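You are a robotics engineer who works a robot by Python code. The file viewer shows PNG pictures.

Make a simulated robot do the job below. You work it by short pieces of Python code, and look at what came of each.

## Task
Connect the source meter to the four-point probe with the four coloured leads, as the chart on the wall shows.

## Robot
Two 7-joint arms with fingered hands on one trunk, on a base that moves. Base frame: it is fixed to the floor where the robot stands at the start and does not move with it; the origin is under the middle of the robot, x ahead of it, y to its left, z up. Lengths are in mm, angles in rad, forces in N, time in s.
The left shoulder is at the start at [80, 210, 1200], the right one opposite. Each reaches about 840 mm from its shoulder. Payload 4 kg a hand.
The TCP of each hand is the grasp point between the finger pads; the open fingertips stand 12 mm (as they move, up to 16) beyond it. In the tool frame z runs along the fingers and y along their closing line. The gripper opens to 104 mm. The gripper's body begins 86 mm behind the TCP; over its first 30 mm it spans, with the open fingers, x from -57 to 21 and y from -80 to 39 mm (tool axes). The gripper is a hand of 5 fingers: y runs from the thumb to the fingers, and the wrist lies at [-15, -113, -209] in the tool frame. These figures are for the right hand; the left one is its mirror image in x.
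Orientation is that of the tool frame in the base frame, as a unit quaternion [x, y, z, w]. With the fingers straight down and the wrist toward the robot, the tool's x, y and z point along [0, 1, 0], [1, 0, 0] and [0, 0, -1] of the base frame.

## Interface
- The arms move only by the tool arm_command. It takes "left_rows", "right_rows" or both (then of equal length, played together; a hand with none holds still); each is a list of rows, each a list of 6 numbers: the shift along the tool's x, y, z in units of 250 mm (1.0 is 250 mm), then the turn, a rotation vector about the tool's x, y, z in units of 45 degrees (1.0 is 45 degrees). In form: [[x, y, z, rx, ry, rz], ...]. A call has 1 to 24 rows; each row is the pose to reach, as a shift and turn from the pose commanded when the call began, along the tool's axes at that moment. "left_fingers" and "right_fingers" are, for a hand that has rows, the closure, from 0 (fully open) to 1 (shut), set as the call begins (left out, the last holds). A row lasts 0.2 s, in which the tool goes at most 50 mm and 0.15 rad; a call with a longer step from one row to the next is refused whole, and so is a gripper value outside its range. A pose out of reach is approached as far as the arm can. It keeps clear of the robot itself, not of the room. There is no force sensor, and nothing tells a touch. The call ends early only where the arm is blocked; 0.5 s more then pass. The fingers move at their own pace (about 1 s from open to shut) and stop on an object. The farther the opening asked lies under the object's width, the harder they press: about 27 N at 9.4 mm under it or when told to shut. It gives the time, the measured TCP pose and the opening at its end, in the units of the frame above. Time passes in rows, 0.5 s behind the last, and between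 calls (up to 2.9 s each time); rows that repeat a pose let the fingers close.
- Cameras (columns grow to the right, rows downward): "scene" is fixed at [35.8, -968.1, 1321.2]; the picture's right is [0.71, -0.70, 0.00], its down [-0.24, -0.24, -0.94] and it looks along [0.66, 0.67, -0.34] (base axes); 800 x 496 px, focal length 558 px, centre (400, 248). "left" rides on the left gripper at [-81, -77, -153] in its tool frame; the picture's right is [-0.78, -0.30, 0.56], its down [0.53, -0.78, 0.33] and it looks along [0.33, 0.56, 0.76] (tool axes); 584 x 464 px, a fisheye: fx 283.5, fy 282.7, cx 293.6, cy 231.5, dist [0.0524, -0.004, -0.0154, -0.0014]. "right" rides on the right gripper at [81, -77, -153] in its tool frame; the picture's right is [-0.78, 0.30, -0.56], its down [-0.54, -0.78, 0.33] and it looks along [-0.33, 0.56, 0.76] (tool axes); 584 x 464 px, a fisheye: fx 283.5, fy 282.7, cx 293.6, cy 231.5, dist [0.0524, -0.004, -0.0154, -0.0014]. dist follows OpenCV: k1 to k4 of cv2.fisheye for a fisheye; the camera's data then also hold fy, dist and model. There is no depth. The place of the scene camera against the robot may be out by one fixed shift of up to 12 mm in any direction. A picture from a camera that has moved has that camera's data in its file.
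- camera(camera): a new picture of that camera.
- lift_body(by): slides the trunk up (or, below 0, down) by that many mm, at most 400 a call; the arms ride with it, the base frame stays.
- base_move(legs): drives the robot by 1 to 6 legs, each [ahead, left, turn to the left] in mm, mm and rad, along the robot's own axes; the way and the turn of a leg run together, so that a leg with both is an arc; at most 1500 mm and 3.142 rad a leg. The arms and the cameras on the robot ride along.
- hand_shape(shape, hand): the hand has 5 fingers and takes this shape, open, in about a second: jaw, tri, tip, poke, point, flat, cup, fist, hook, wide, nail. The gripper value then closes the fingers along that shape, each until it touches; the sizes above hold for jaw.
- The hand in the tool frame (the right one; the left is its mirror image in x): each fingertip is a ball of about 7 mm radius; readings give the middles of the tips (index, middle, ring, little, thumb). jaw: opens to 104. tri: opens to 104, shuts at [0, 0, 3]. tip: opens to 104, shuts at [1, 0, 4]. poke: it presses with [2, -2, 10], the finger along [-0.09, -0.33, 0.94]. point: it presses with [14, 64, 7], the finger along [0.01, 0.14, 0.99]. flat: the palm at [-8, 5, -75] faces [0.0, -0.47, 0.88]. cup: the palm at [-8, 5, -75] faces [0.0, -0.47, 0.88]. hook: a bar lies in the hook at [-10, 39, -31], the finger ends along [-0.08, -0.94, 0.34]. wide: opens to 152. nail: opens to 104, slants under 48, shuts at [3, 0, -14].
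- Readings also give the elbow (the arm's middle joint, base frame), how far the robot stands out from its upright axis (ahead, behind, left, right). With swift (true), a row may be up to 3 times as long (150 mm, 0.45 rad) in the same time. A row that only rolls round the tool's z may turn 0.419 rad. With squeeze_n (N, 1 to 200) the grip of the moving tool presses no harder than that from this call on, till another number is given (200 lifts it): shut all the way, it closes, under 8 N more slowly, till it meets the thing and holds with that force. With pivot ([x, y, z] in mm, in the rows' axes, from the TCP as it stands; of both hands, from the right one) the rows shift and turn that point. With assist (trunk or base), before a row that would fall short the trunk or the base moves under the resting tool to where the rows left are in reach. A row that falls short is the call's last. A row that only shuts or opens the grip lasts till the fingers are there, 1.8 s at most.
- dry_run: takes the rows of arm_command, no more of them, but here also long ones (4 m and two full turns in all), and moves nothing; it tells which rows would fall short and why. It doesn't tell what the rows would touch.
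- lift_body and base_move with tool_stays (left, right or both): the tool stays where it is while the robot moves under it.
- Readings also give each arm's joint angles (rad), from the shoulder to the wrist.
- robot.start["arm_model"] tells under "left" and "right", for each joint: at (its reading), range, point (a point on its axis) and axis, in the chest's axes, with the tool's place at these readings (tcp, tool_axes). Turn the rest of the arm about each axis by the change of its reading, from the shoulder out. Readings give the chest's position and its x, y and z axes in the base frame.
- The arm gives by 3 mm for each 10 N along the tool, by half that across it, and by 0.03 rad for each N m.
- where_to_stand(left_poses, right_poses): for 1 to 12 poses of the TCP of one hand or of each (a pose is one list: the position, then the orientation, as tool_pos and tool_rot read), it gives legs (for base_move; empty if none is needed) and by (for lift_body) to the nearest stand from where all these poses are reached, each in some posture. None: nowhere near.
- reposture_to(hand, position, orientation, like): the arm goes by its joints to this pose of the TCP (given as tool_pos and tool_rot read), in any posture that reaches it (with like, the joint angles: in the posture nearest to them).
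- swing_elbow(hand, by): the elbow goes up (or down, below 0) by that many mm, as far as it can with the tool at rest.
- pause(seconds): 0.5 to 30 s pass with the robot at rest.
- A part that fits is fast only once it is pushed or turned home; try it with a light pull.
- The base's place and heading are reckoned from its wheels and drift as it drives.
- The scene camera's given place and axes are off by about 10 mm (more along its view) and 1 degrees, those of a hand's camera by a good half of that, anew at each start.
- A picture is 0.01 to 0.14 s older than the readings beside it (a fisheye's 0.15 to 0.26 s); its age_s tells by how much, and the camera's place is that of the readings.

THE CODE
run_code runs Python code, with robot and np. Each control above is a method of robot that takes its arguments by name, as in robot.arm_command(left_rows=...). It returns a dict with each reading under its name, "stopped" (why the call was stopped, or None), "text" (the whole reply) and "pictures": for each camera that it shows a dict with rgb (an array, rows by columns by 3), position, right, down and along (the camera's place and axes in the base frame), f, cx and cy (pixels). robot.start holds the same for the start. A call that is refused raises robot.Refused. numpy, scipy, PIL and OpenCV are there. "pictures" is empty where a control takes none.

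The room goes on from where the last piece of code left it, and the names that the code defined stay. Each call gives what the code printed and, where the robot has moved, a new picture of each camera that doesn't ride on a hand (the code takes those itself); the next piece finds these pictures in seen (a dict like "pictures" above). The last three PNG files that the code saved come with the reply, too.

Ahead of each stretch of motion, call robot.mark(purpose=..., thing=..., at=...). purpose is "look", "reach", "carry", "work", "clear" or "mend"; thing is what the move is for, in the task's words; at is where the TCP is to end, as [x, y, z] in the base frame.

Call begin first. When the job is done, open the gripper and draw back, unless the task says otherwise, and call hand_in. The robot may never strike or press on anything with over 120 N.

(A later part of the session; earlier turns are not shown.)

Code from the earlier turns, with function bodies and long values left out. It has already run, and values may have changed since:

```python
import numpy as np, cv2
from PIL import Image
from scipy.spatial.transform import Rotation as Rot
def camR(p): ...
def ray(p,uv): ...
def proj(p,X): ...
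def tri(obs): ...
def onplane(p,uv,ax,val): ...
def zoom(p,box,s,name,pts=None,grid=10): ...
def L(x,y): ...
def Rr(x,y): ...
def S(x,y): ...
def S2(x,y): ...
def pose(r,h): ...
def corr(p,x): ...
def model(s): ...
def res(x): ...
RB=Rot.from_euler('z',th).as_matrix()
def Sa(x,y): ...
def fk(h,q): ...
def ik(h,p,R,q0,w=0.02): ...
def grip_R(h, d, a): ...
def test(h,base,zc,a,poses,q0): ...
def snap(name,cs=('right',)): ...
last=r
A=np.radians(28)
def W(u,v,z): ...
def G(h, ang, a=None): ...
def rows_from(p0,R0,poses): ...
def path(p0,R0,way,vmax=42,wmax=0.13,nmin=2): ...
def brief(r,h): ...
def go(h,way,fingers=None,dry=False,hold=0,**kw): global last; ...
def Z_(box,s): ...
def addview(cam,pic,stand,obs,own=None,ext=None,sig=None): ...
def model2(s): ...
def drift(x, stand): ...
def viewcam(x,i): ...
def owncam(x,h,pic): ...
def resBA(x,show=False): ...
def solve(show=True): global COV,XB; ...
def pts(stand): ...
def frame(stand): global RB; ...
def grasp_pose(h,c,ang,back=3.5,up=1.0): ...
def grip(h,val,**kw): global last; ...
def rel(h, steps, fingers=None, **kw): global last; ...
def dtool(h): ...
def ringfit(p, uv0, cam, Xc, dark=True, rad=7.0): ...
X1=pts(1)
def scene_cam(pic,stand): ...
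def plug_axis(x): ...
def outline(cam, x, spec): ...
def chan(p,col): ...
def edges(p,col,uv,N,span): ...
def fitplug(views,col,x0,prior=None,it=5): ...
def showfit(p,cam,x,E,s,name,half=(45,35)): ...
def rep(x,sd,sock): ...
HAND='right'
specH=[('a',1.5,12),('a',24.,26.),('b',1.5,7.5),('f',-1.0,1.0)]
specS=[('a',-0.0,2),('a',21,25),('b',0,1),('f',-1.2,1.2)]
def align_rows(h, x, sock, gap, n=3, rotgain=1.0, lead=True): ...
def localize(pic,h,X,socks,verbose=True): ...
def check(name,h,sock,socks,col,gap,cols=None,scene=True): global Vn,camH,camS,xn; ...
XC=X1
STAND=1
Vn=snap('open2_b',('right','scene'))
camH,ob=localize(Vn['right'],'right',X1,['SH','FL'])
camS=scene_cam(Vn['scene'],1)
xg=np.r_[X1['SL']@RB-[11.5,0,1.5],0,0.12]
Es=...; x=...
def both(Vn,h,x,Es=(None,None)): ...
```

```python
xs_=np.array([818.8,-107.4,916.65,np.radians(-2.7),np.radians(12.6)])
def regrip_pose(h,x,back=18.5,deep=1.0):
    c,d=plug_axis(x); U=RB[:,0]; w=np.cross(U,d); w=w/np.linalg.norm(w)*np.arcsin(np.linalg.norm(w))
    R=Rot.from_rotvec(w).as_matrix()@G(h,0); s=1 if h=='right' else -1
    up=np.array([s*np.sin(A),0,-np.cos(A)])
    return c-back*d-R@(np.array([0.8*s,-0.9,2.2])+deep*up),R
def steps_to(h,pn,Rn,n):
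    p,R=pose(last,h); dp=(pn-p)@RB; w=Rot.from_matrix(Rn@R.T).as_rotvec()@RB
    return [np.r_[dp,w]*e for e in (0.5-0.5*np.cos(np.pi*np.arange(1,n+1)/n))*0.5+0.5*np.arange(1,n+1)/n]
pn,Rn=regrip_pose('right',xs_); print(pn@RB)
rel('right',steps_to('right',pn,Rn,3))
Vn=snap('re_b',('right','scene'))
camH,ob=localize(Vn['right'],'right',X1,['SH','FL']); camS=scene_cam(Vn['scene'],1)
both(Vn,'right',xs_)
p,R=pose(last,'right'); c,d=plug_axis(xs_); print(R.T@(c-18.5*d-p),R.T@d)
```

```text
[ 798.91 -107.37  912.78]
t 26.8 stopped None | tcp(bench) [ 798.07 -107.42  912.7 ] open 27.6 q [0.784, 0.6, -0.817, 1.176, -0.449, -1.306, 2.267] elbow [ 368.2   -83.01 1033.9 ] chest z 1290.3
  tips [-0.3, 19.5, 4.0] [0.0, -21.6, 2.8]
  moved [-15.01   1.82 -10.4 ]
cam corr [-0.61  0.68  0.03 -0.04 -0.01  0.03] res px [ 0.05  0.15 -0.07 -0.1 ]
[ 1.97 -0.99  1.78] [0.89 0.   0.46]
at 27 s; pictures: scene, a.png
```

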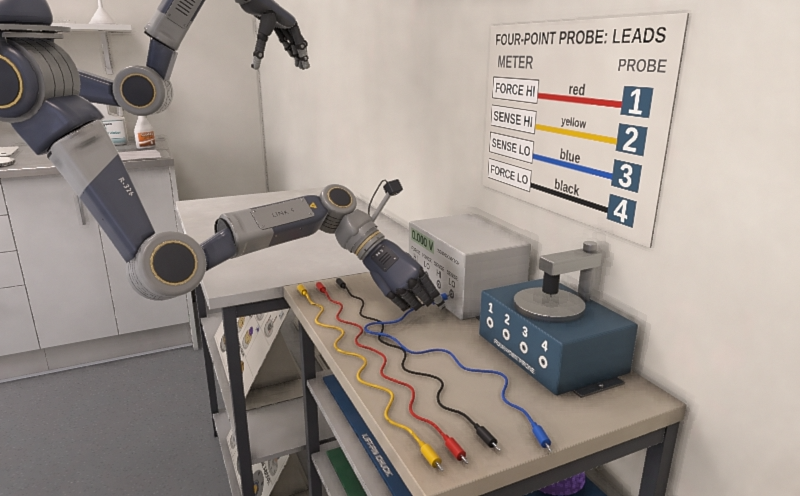

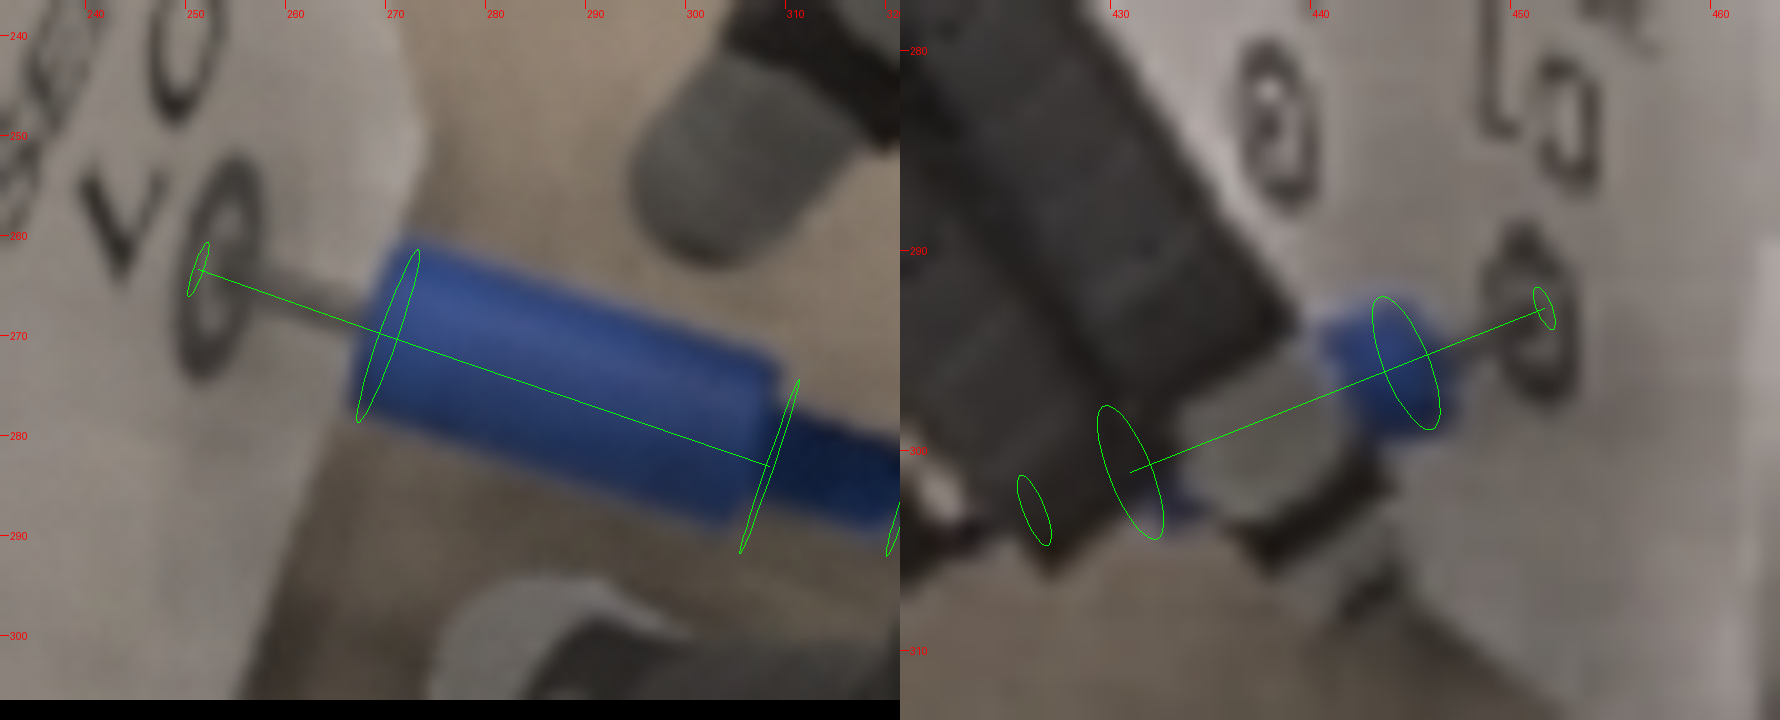

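```python
grip('right',1.0,squeeze_n=10)
def check(name,h,sock,socks,col,xg,cols=None,sS=None,sH=None,prior=None):
    global camH,camS,Vn,xn,HAND
    HAND=h
    if name: Vn=snap(name,(h,'scene'))
    camH,ob=localize(Vn[h],h,XC,socks); camS=scene_cam(Vn['scene'],STAND); xs=[]
    sS=specS if sS is None else sS
    for c in (cols or [col,'k']):
        vs=[(Vn[h],camH,sH or specH,0.3,2.5)]+([(Vn['scene'],camS,sS,0.4,2.0)] if sS else [])
        x,sd,Es,f=fitplug(vs,c,xg,prior=prior); rep(x,sd,XC[sock]); xs.append(x)
    xn=np.mean(xs,0); both(Vn,h,xn,Es+[None])
check('re2_b','right','SL',['SH','FL'],'b',xs_,sS=[('a',0,2),('b',0,3),('f',-1.2,1.2),('a',24,26)])
```

```text
t 28.5 stopped None | tcp(bench) [ 798.89 -107.02  913.2 ] open 10.4 q [0.782, 0.602, -0.817, 1.173, -0.449, -1.306, 2.267] elbow [ 372.43  -81.48 1036.  ] chest z 1290.3
  tips [0.7, 8.1, 4.0] [0.2, -12.8, 2.8]
cam corr [ 0.42  0.85 -0.06 -0.05  0.04  0.  ] res px [ 0.11  0.08 -0.08 -0.04]
front [ 819.18 -107.34  917.33] yaw/pitch deg [-6.08  9.  ] sd [0.12 0.17 0.33] [0.67 1.21]
tip [ 832.93 -108.8   919.52] socket [ 830.9  -109.22  919.21] socket-tip [-2.03 -0.42 -0.31]
in tool: axis point at pinch [ 3.22 -1.65  0.9 ] dir [0.85 0.06 0.52]
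front [ 819.55 -107.43  917.1 ] yaw/pitch deg [-6.64  7.78] sd [0.12 0.16 0.3 ] [0.64 1.13]
tip [ 833.32 -109.03  918.99] socket [ 830.9  -109.22  919.21] socket-tip [-2.42 -0.19  0.21]
in tool: axis point at pinch [ 3.55 -1.75  1.01] dir [0.84 0.07 0.54]
at 28 s; pictures: scene, a.png
```

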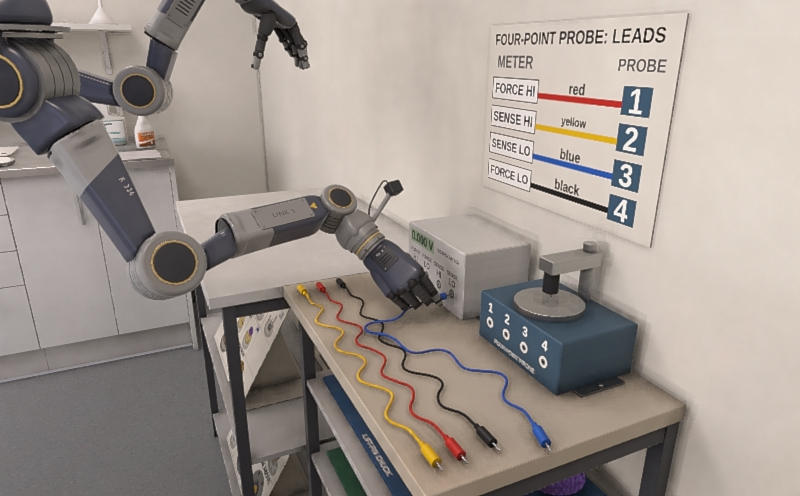

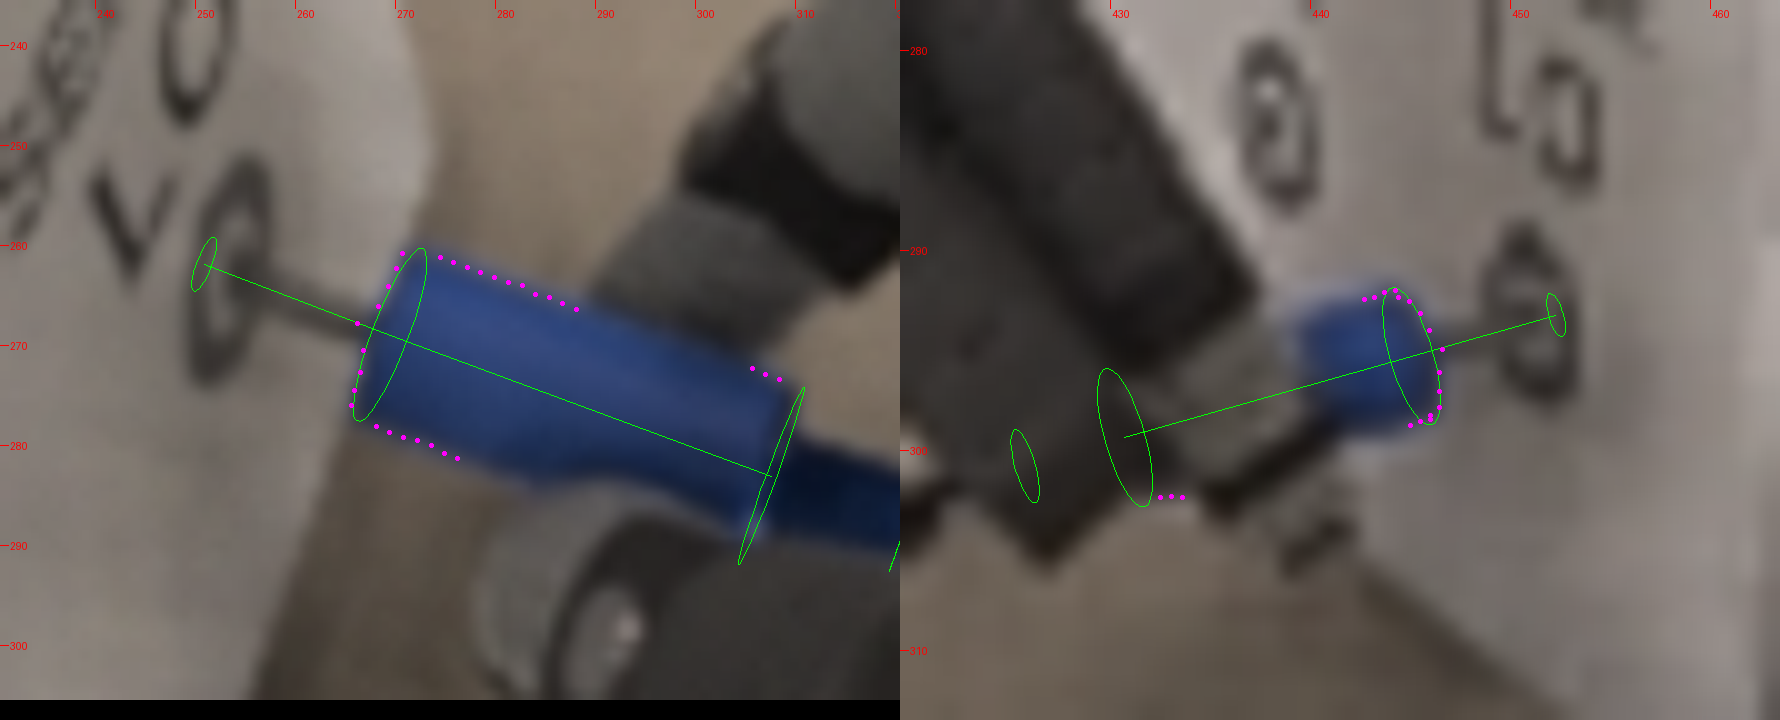

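```python
robot.mark(purpose='work',thing='blue lead into SENSE LO',at=list(X1['SL']-RB@[21,0,0]))
rel('right',align_rows('right',xn,X1['SL'],-2.2,n=3,lead=False),squeeze_n=20)
sS2=[('a',0,2),('b',0,3),('f',-1.2,1.2),('a',24,26)]
check('lev_b','right','SL',['SH','FL'],'b',np.r_[X1['SL']@RB-[11.8,0,0],0,0],sS=sS2)
```

```text
align [-0.54 -4.11  5.03] [-0.    8.41  6.31]
t 29.5 stopped None | tcp(bench) [ 798.28 -113.3   918.3 ] open 6.8 q [0.808, 0.653, -0.796, 1.187, -0.311, -1.333, 2.023] elbow [ 378.86  -89.58 1039.5 ] chest z 1290.6
  tips [0.9, 9.0, 4.6] [1.0, -11.7, 1.6]
  moved [-0.61 -6.28  5.1 ]
cam corr [-0.21 -0.53  1.37  0.03  0.03  0.07] res px [ 0.14  0.21 -0.13 -0.3 ]
front [ 819.11 -109.57  919.7 ] yaw/pitch deg [ 1.16 -0.23] sd [0.11 0.16 0.32] [0.64 1.12]
tip [ 833.1  -109.28  919.65] socket [ 830.9  -109.22  919.21] socket-tip [-2.21  0.07 -0.44]
in tool: axis point at pinch [ 3.78 -3.16  0.66] dir [0.84 0.05 0.54]
front [ 820.76 -109.53  919.35] yaw/pitch deg [ 0.99 -2.92] sd [0.15 0.18 0.33] [0.76 1.2 ]
tip [ 834.73 -109.29  918.64] socket [ 830.9  -109.22  919.21] socket-tip [-3.84  0.08  0.57]
in tool: axis point at pinch [ 5.44 -3.14  1.15] dir [0.82 0.05 0.57]
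at 30 s; pictures: scene, a.png
```

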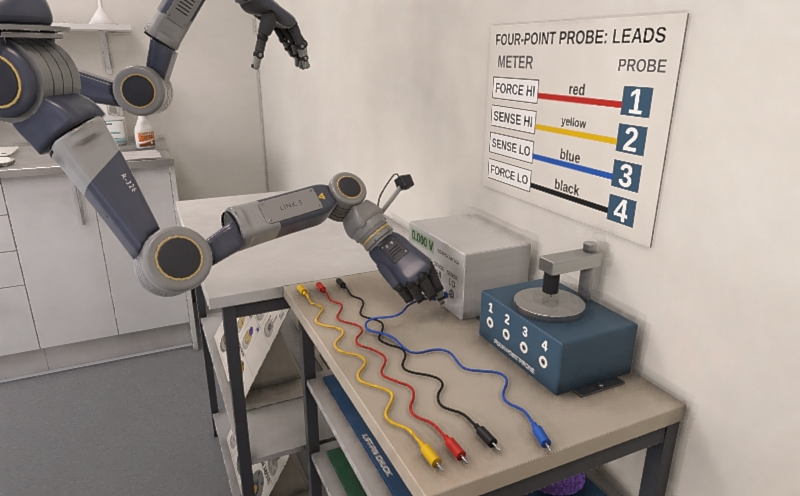

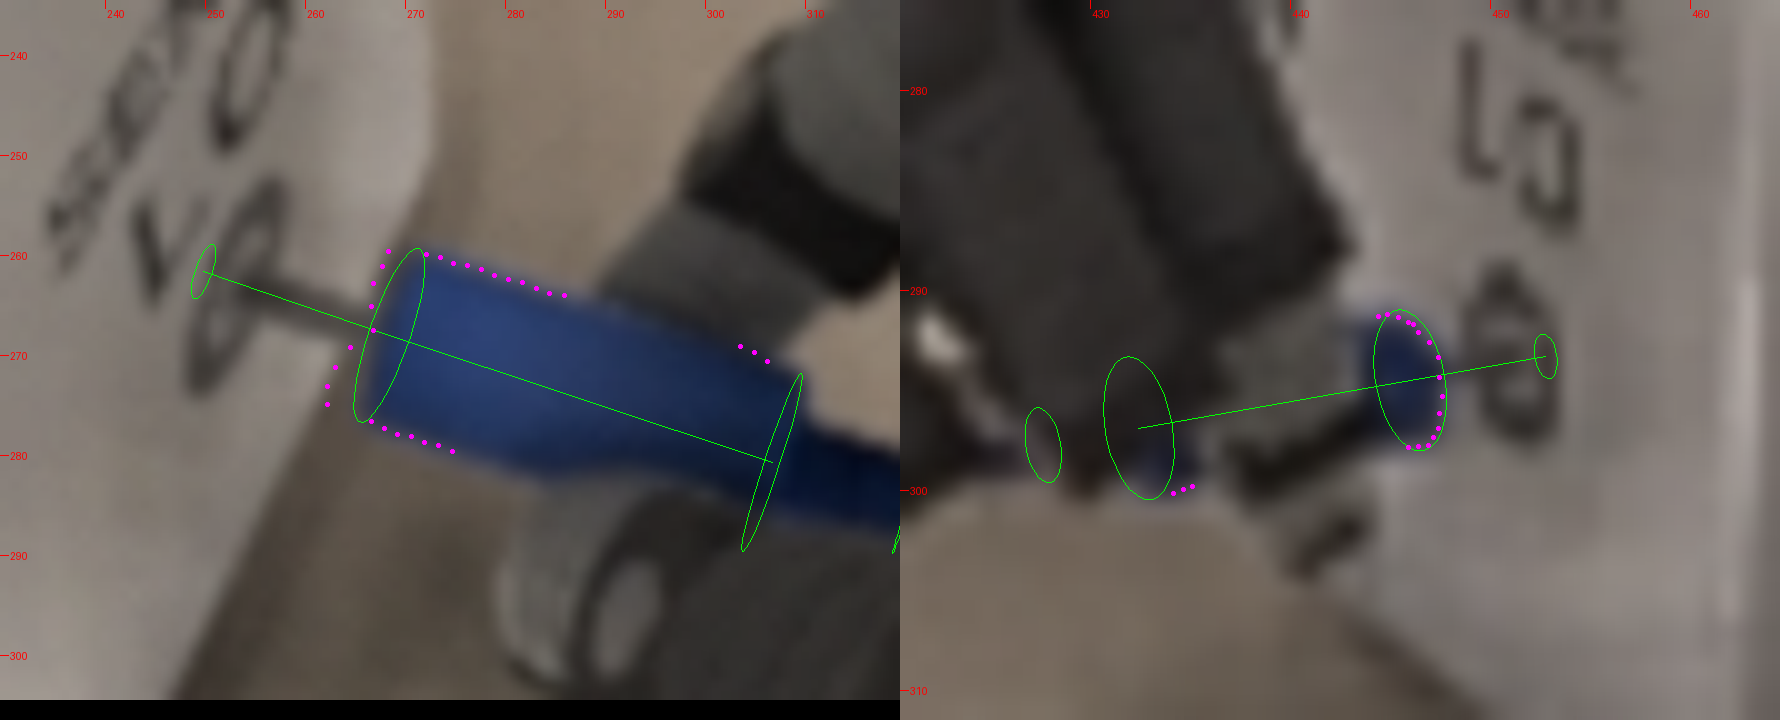

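```python
rel('right',[(4,0.3,0),(8,0.3,0)])
check('push_b','right','SL',['SH','FL'],'b',np.r_[X1['SL']@RB-[8,0,0],0,0],sS=sS2,cols=['b'])
zoom(Vn['right'],(235,235,325,305),10,'b.png')
```

```text
t 30.3 stopped None | tcp(bench) [ 803.63 -112.22  917.7 ] open 6.8 q [0.791, 0.674, -0.789, 1.15, -0.3, -1.326, 2.03] elbow [ 385.93  -91.5  1045.4 ] chest z 1290.5
  tips [0.9, 9.0, 4.6] [-1.7, -12.5, 1.1]
  moved [ 5.35  1.08 -0.6 ]
cam corr [ 0.56 -0.09  0.77  0.02  0.04  0.  ] res px [ 0.03  0.08  0.   -0.1 ]
front [ 823.49 -109.84  919.65] yaw/pitch deg [4.03 0.84] sd [0.11 0.16 0.31] [0.63 1.13]
tip [ 837.45 -108.86  919.85] socket [ 830.9  -109.22  919.21] socket-tip [-6.55 -0.36 -0.65]
in tool: axis point at pinch [ 2.99 -1.02 -0.12] dir [ 0.85 -0.01  0.52]
at 30 s; pictures: scene, a.png, b.png
```

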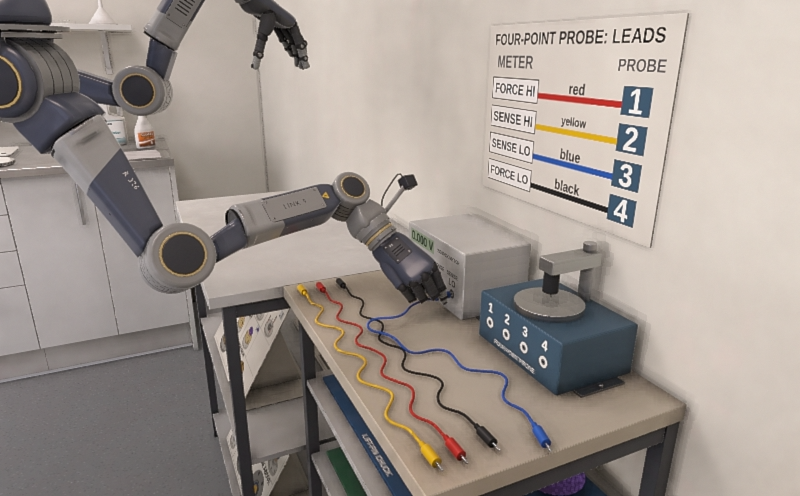

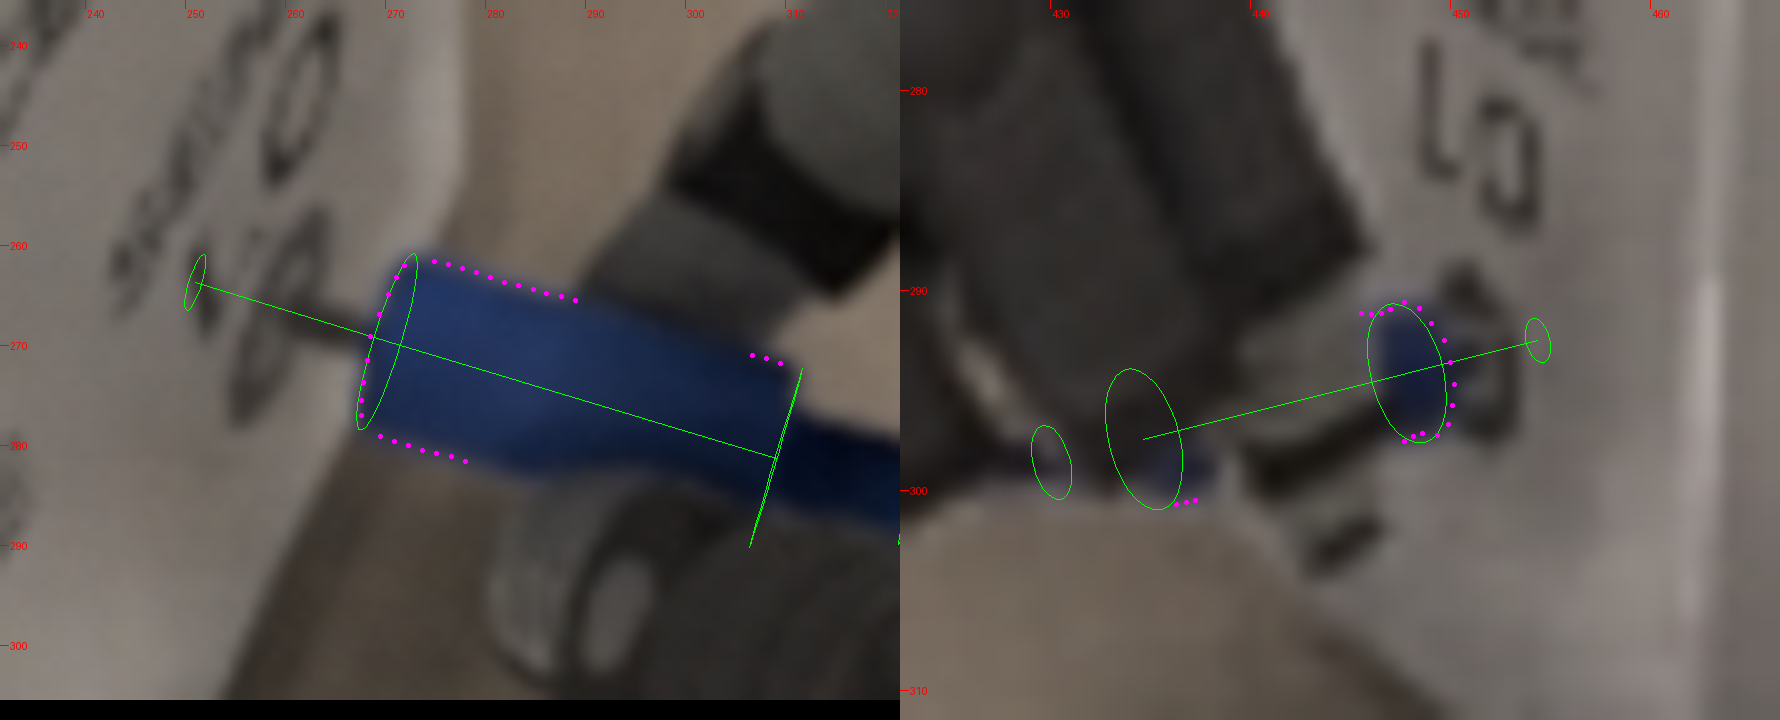

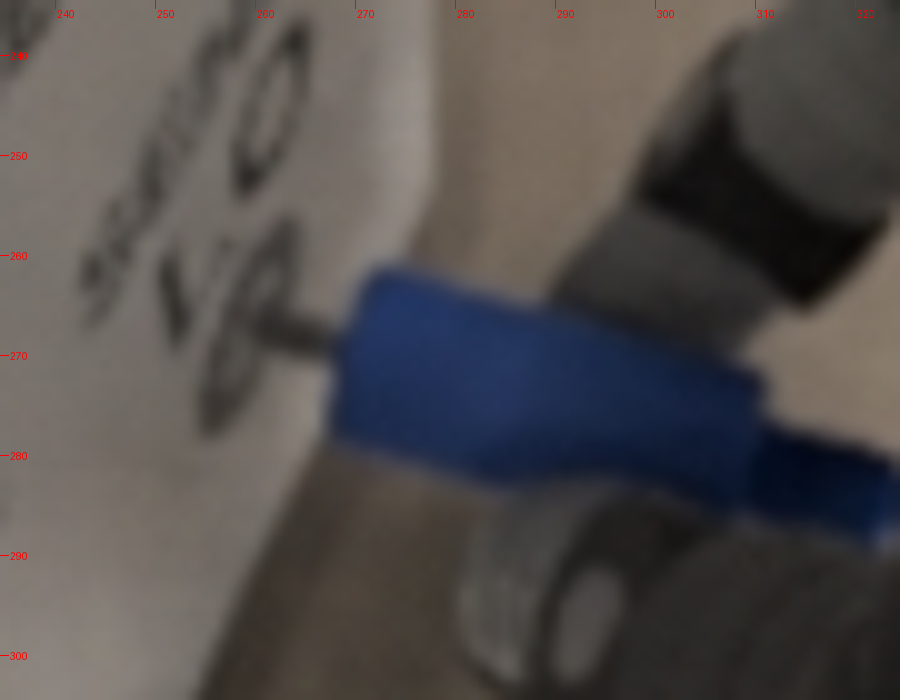

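```python
rel('right',[(4,0.7,-0.1),(8,1.0,-0.2),(11,1.0,-0.3)],squeeze_n=24)
check('home_b','right','SL',['SH','FL'],'b',np.r_[X1['SL']@RB-[1,0,0],0,0],sS=[('a',0,2),('b',0,3),('a',24,26)],cols=['b'])
zoom(Vn['right'],(235,235,325,305),10,'b.png')
```

```text
t 31.2 stopped None | tcp(bench) [ 808.81 -111.84  916.1 ] open 6.7 q [0.764, 0.703, -0.778, 1.096, -0.29, -1.319, 2.035] elbow [ 393.59  -90.65 1052.  ] chest z 1290.7
  tips [0.4, 8.1, 4.4] [-3.1, -11.5, 1.9]
  moved [ 5.18  0.38 -1.6 ]
cam corr [ 0.25 -0.07 -0.29 -0.01  0.01  0.  ] res px [ 0.08 -0.04 -0.06  0.05]
front [ 832.67 -109.44  917.5 ] yaw/pitch deg [4.73 0.93] sd [0.15 0.16 0.31] [0.66 1.16]
tip [ 846.62 -108.29  917.73] socket [ 830.9  -109.22  919.21] socket-tip [-15.72  -0.93   1.48]
in tool: axis point at pinch [ 6.1  -0.59  2.41] dir [ 0.86 -0.02  0.51]
at 31 s; pictures: scene, a.png, b.png
```

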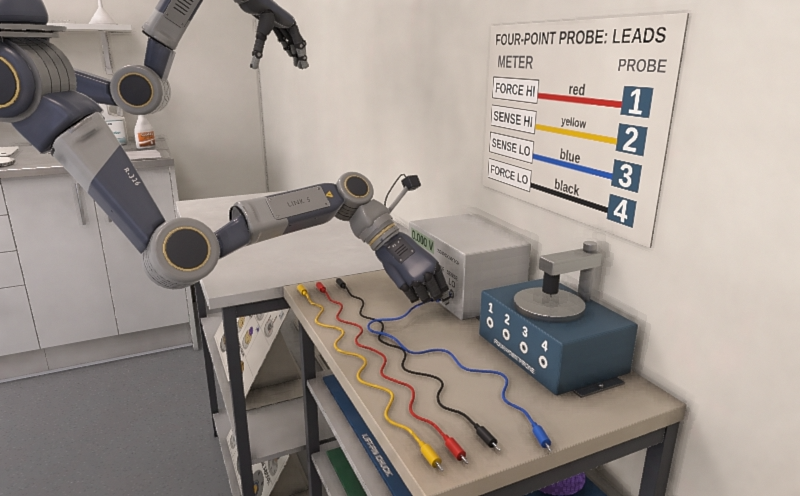

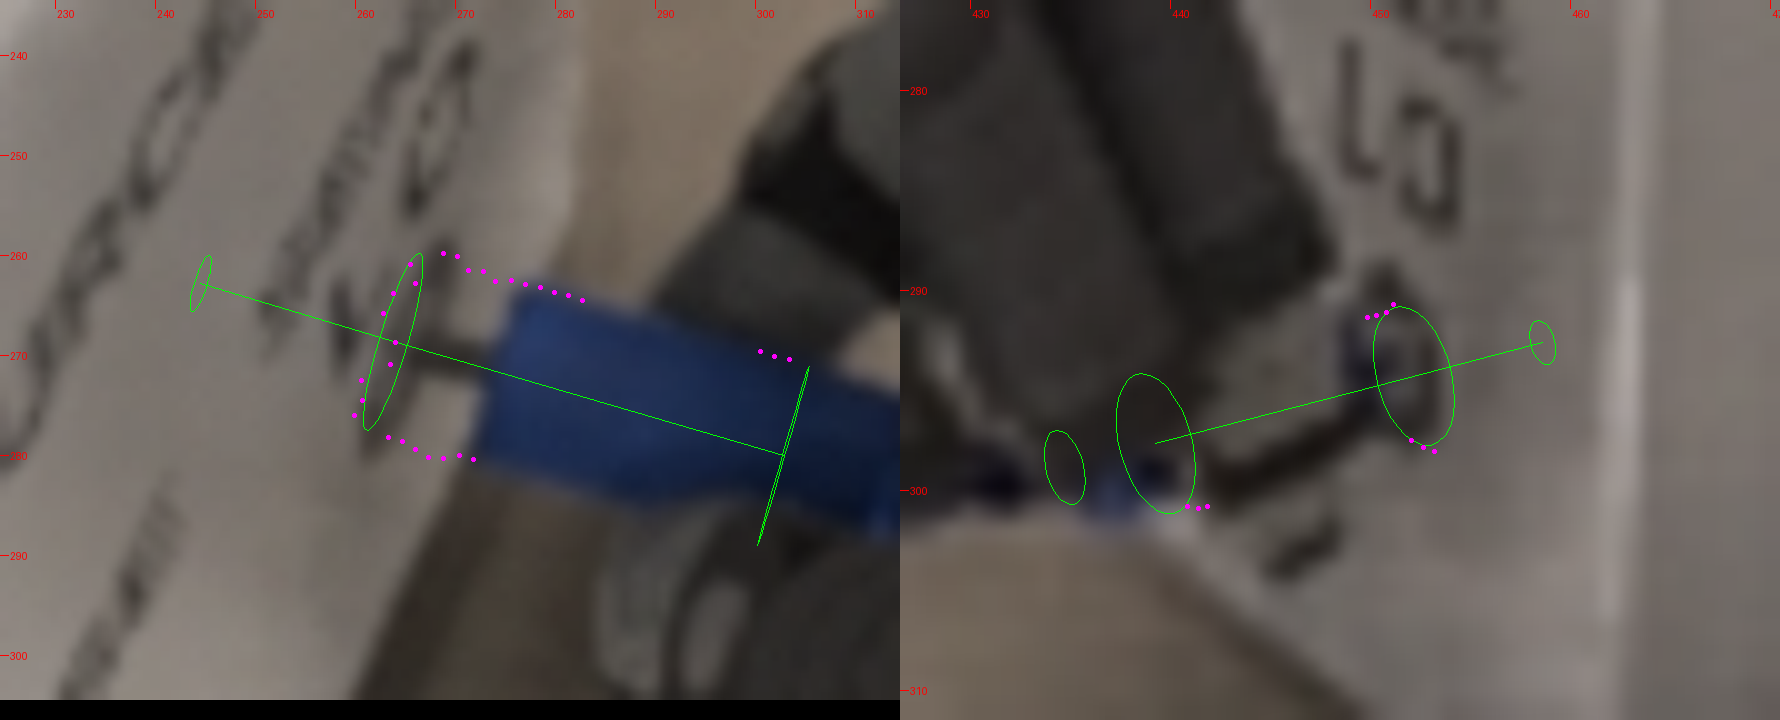

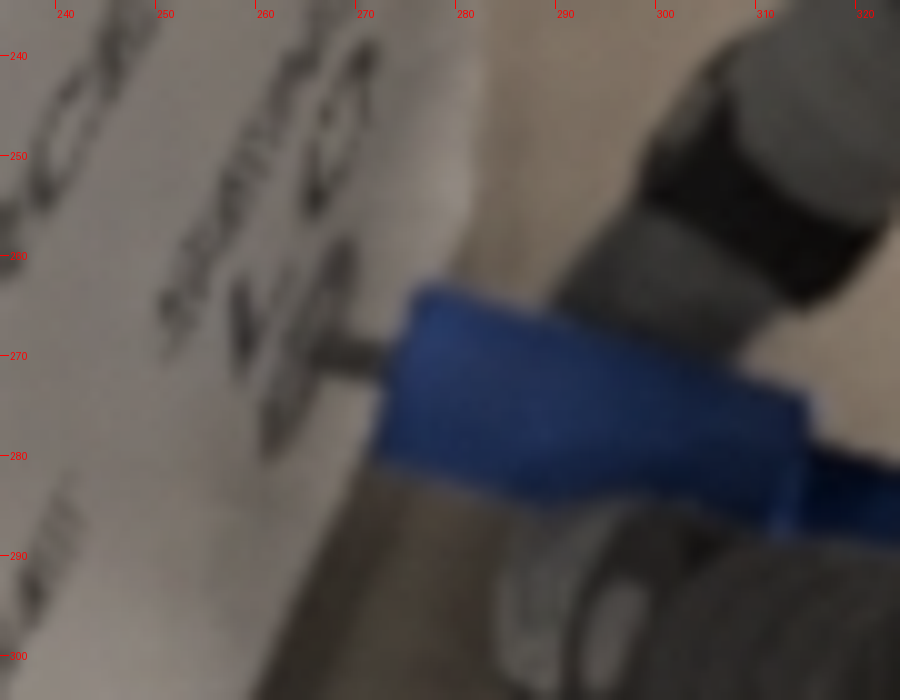

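```python
check(None,'right','SL',['SH','FL'],'b',np.r_[X1['SL']@RB-[7,0,0],0.07,0],sS=[('a',0,1),('b',0,2),('a',23,27)],sH=[('a',1.5,26),('b',1.5,9),('f',-1,1)],cols=['b'])
zoom(Vn['scene'],(415,270,470,315),20,'b.png')
print(last['text'])
```

```text
cam corr [ 0.25 -0.07 -0.29 -0.01  0.01  0.  ] res px [ 0.08 -0.04 -0.06  0.05]
front [ 824.98 -110.64  916.57] yaw/pitch deg [ 3.46 -0.82] sd [0.1  0.24 0.49] [0.66 1.27]
tip [ 838.95 -109.79  916.36] socket [ 830.9  -109.22  919.21] socket-tip [-8.05  0.58  2.84]
in tool: axis point at pinch [-0.73 -0.23 -1.28] dir [ 0.85 -0.    0.53]
t: 31.2
left_tool_pos: [714.8, 74.6, 1299.0]
left_tool_rot: [0.708, 0.706, 0.0, -0.001]
left_opening: 103.7
left_shape: jaw
left_fingertips: [[-6.3, 58.7, 2.3], [11.2, 59.4, 4.9], [28.3, 60.5, 0.4], [43.0, 57.8, -18.9], [-0.3, -58.8, 2.4]]
left_joint angles: [-0.607, 1.515, 0.065, 1.007, -0.431, -1.923, 0.309]
left_elbow: [463.6, 167.6, 1253.4]
right_tool_pos: [722.9, -379.6, 916.1]
right_tool_rot: [0.953, -0.139, 0.268, 0.036]
right_opening: 6.7
right_shape: tip
right_fingertips: [[0.4, 8.1, 4.4], [-8.9, -1.8, -59.1], [-24.9, -4.5, -66.6], [-37.3, -6.7, -70.8], [-3.1, -11.5, 1.9]]
right_joint angles: [0.764, 0.703, -0.778, 1.096, -0.29, -1.319, 2.035]
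right_elbow: [339.5, -218.8, 1052.0]
right joints allow a turn about the tool's z of: [1.745, -6.283]
trunk travel left (down, up): [-665.0, 175.0]
robot x, y, heading: [138.5, 130.0, -0.003]
stands out: [653.0, 270.0, 299.0, 539.0]
chest position: [138.8, 128.8, 1290.7]
chest axes: [[1.0, -0.0035, 0.0002], [0.0035, 1.0, 0.0004], [-0.0002, -0.0004, 1.0]]
at 31 s; pictures: a.png, b.png
```

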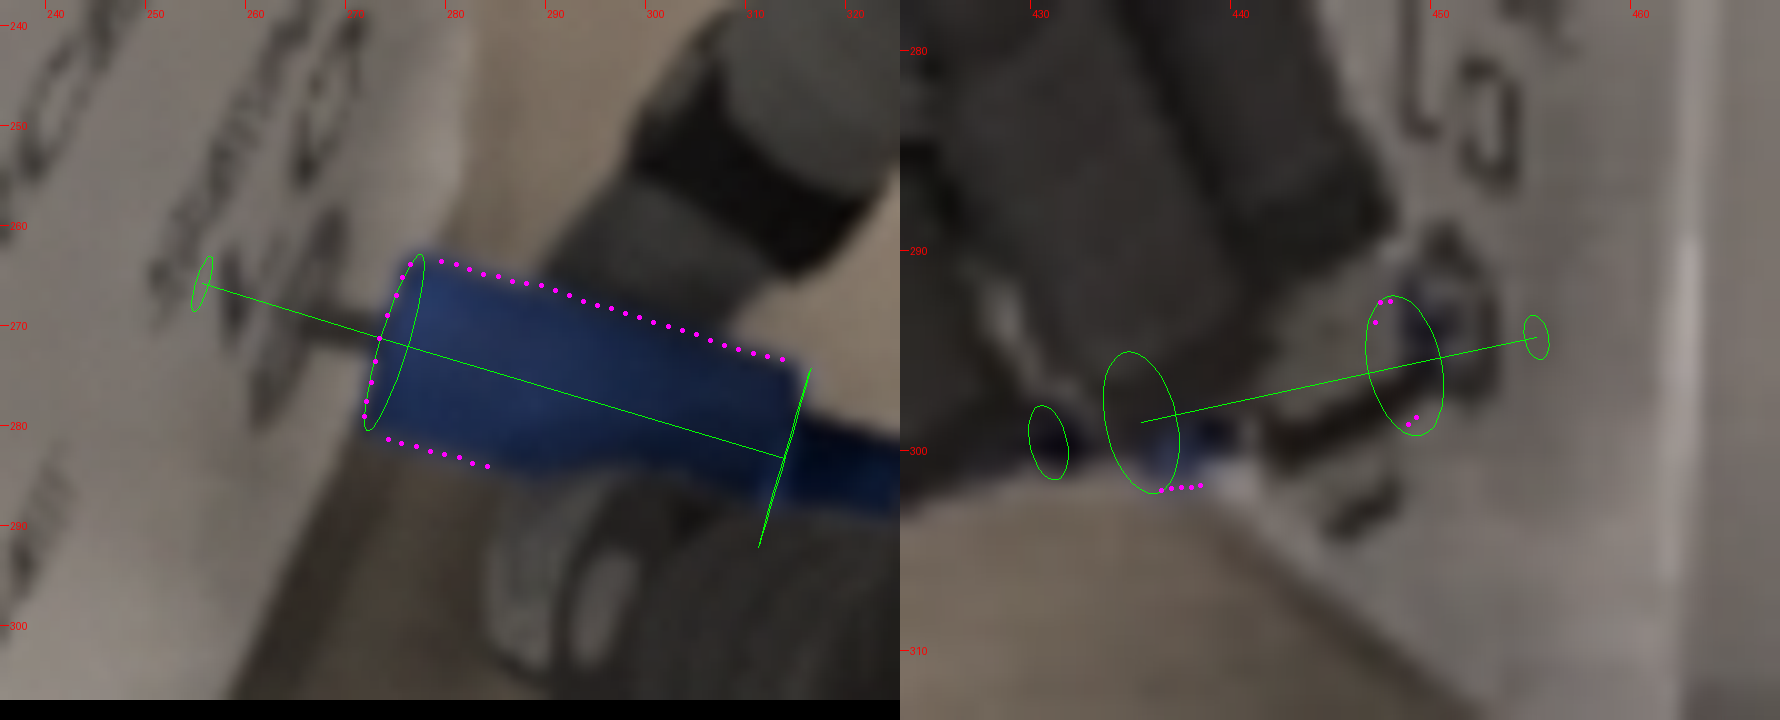

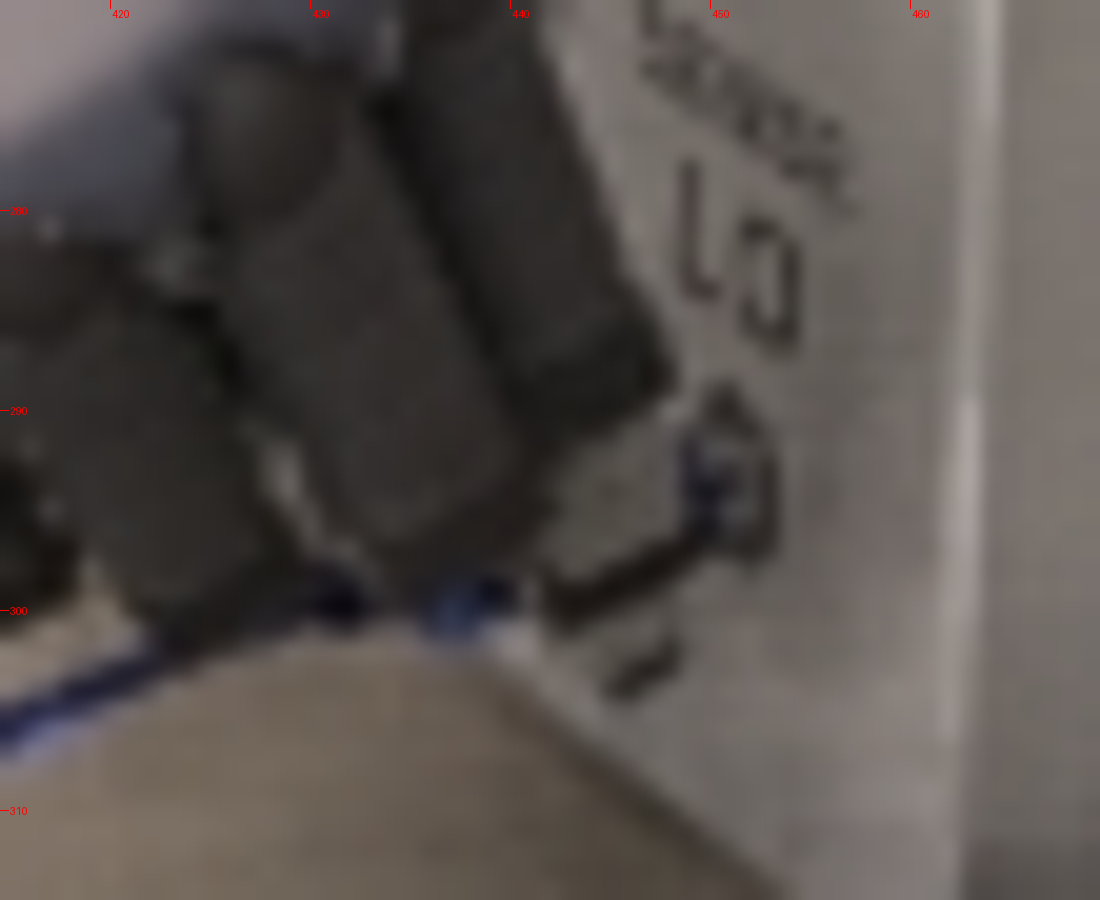

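```python
def inhole(sock,sg=0.35):
    s=XC[sock]@RB
    def pr(y):
        t=(s[0]-y[0]); return [(y[1]+t*np.tan(y[3])-s[1])/sg*3,(y[2]+t*np.tan(y[4])-s[2])/sg*3]
    return pr
sH2=[('a',1.5,26),('b',1.5,9),('f',-1,1)]
check(None,'right','SL',['SH','FL'],'b',xn,sS=[('a',24,27)],sH=sH2,cols=['b'],prior=inhole('SL'))
def straighten(h,x,sock,push,n=3,gain=1.0):
    c,d=plug_axis(x); p,R=pose(last,h); U=RB[:,0]; w=np.cross(d,U)*gain; Rw=Rot.from_rotvec(w).as_matrix()
    dp=((Rw-np.eye(3))@(p-XC[sock]))@RB; wb=w@RB; print('straighten',dp,np.degrees(wb))
    return [np.r_[dp*min(1,i/2)+[push*(i/n)**2,0,0],wb*min(1,i/2)] for i in range(1,n+1)]
rel('right',straighten('right',xn,'SL',1.5))
Vn=snap('home2_b',('right','scene')); zoom(Vn['right'],(235,235,325,305),10,'b.png'); zoom(Vn['scene'],(415,270,470,315),20,'c.png')
```

```text
cam corr [ 0.25 -0.07 -0.29 -0.01  0.01  0.  ] res px [ 0.08 -0.04 -0.06  0.05]
front [ 825.07 -109.66  918.73] yaw/pitch deg [5.53 4.11] sd [0.1  0.09 0.12] [0.41 0.63]
tip [ 838.97 -108.31  919.73] socket [ 830.9  -109.22  919.21] socket-tip [-8.07 -0.9  -0.53]
in tool: axis point at pinch [-0.21 -0.57 -1.74] dir [ 0.89 -0.04  0.46]
straighten [-0.32  2.14  1.6 ] [-0.    4.11 -5.51]
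t 32.2 stopped None | tcp(bench) [ 810.95 -108.94  917.4 ] open 6.5 q [0.684, 0.791, -0.77, 0.984, -0.244, -1.433, 2.094] elbow [ 421.18  -81.66 1068.6 ] chest z 1291.2
  tips [1.2, 9.0, 3.6] [-5.6, -11.3, 1.3]
  moved [2.14 2.9  1.3 ]
at 32 s; pictures: scene, a.png, b.png, c.png
```

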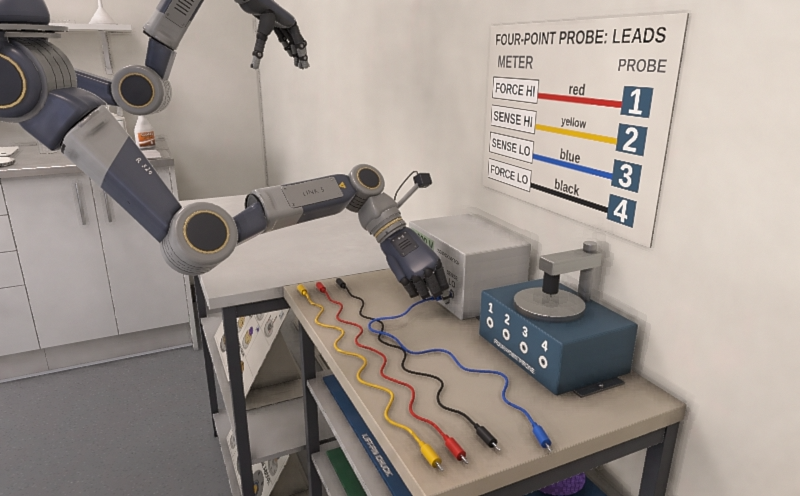

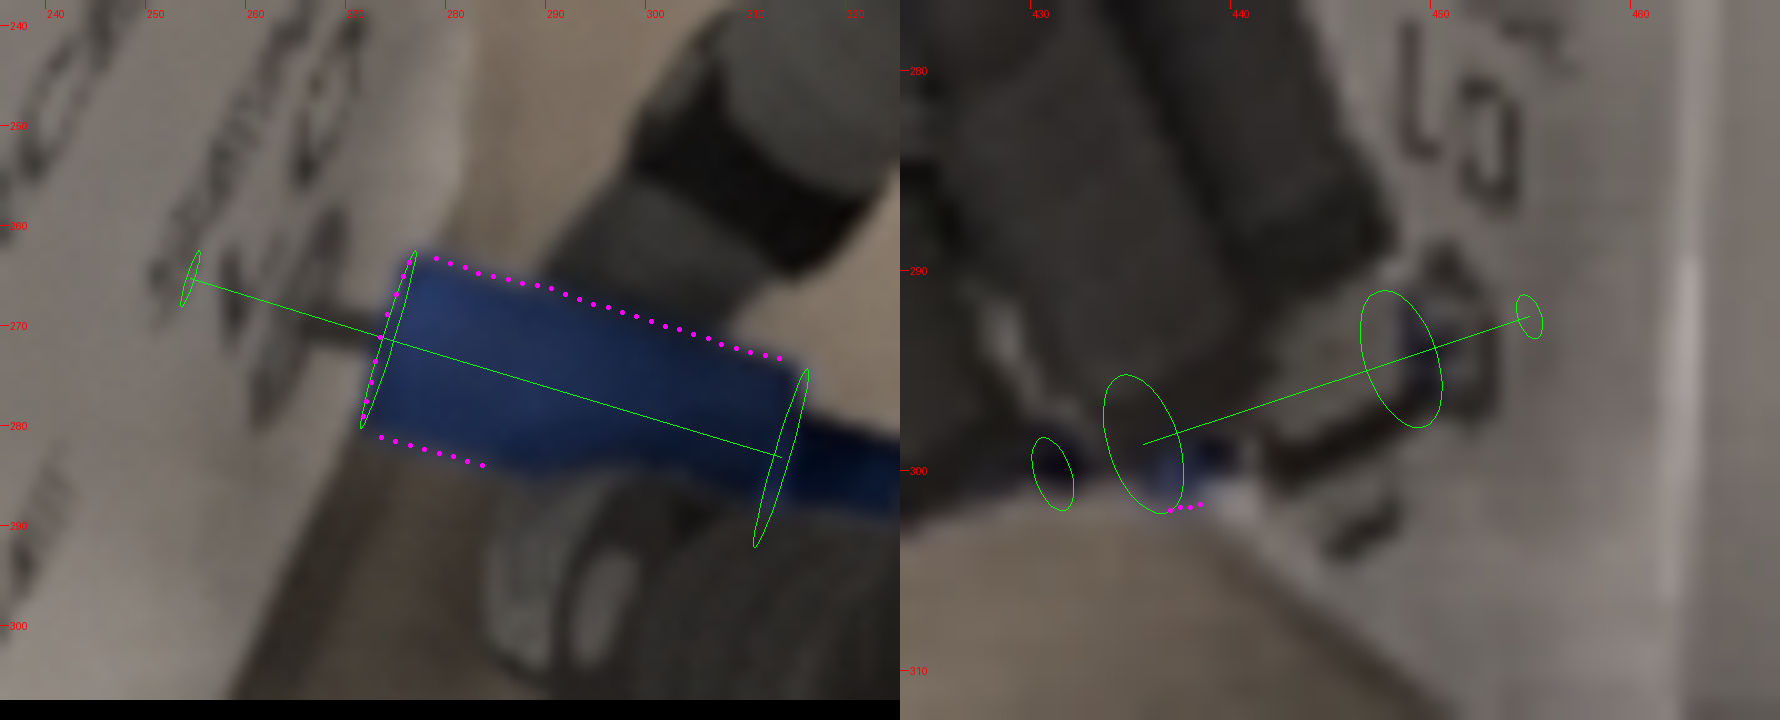

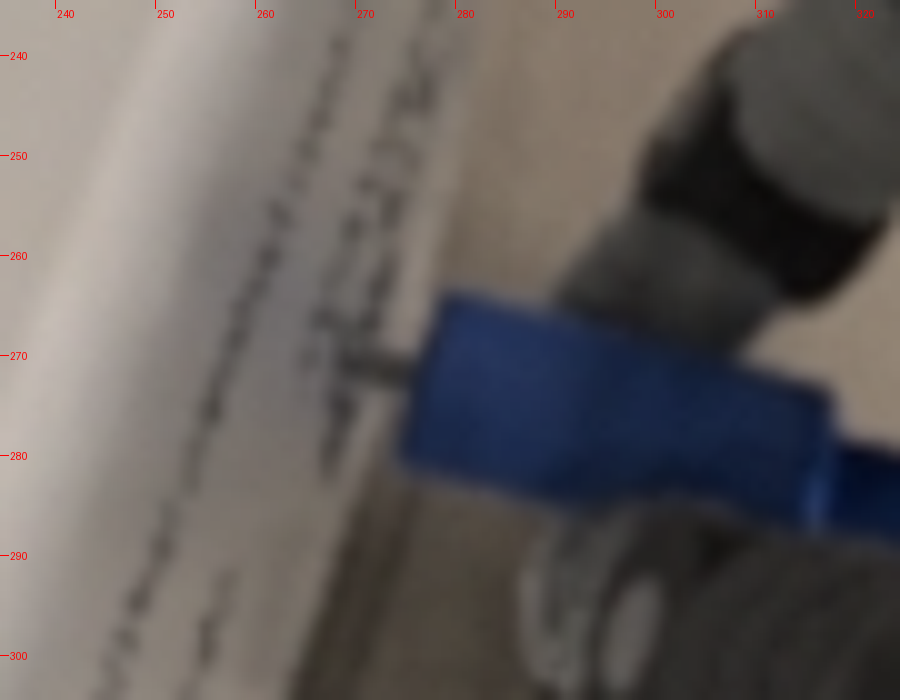

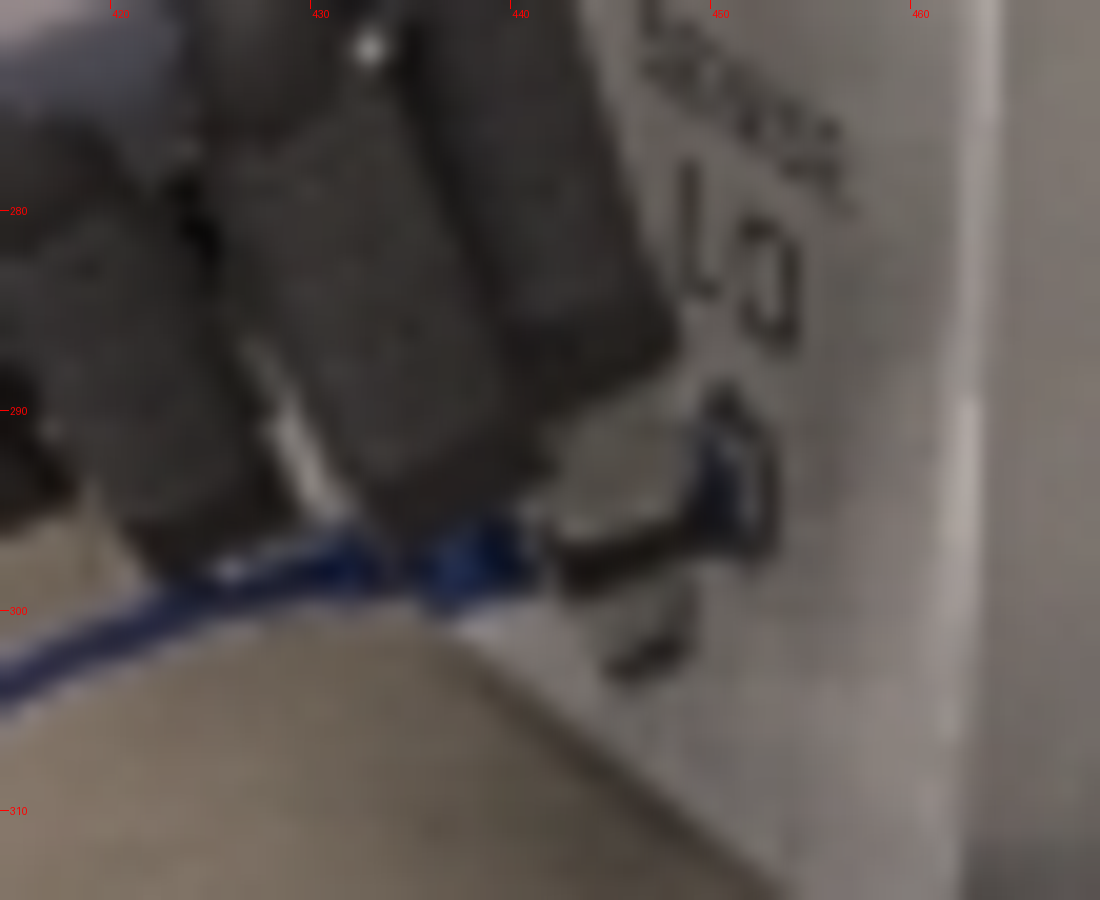

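```python
check(None,'right','SL',['SH','FL'],'b',np.r_[X1['SL']@RB-[5,0,0],0.0,0],sS=[('a',23,27)],sH=sH2,cols=['b'],prior=inhole('SL'))
print(last['chest position'],last['chest axes'],last['left_tool_pos'])
zoom(Vn['right'],(120,150,330,464),4,'b.png',proj(camH,[X1[k] for k in ('SL','SH','FL')]))
```

```text
cam corr [-0.35  0.58  0.91 -0.02  0.01  0.04] res px [ 0.09  0.44 -0.09 -0.33]
front [ 826.61 -109.33  919.21] yaw/pitch deg [1.03 0.13] sd [0.09 0.07 0.1 ] [0.37 0.59]
tip [ 840.61 -109.07  919.24] socket [ 830.9  -109.22  919.21] socket-tip [-9.71 -0.14 -0.03]
in tool: axis point at pinch [-0.79  0.77 -2.41] dir [ 0.89 -0.06  0.46]
[140.7, 127.5, 1291.2] [[1.0, -0.0032, -0.0007], [0.0032, 1.0, 0.0013], [0.0007, -0.0013, 1.0]] [715.9, 74.0, 1299.0]
at 32 s; pictures: a.png, b.png
```

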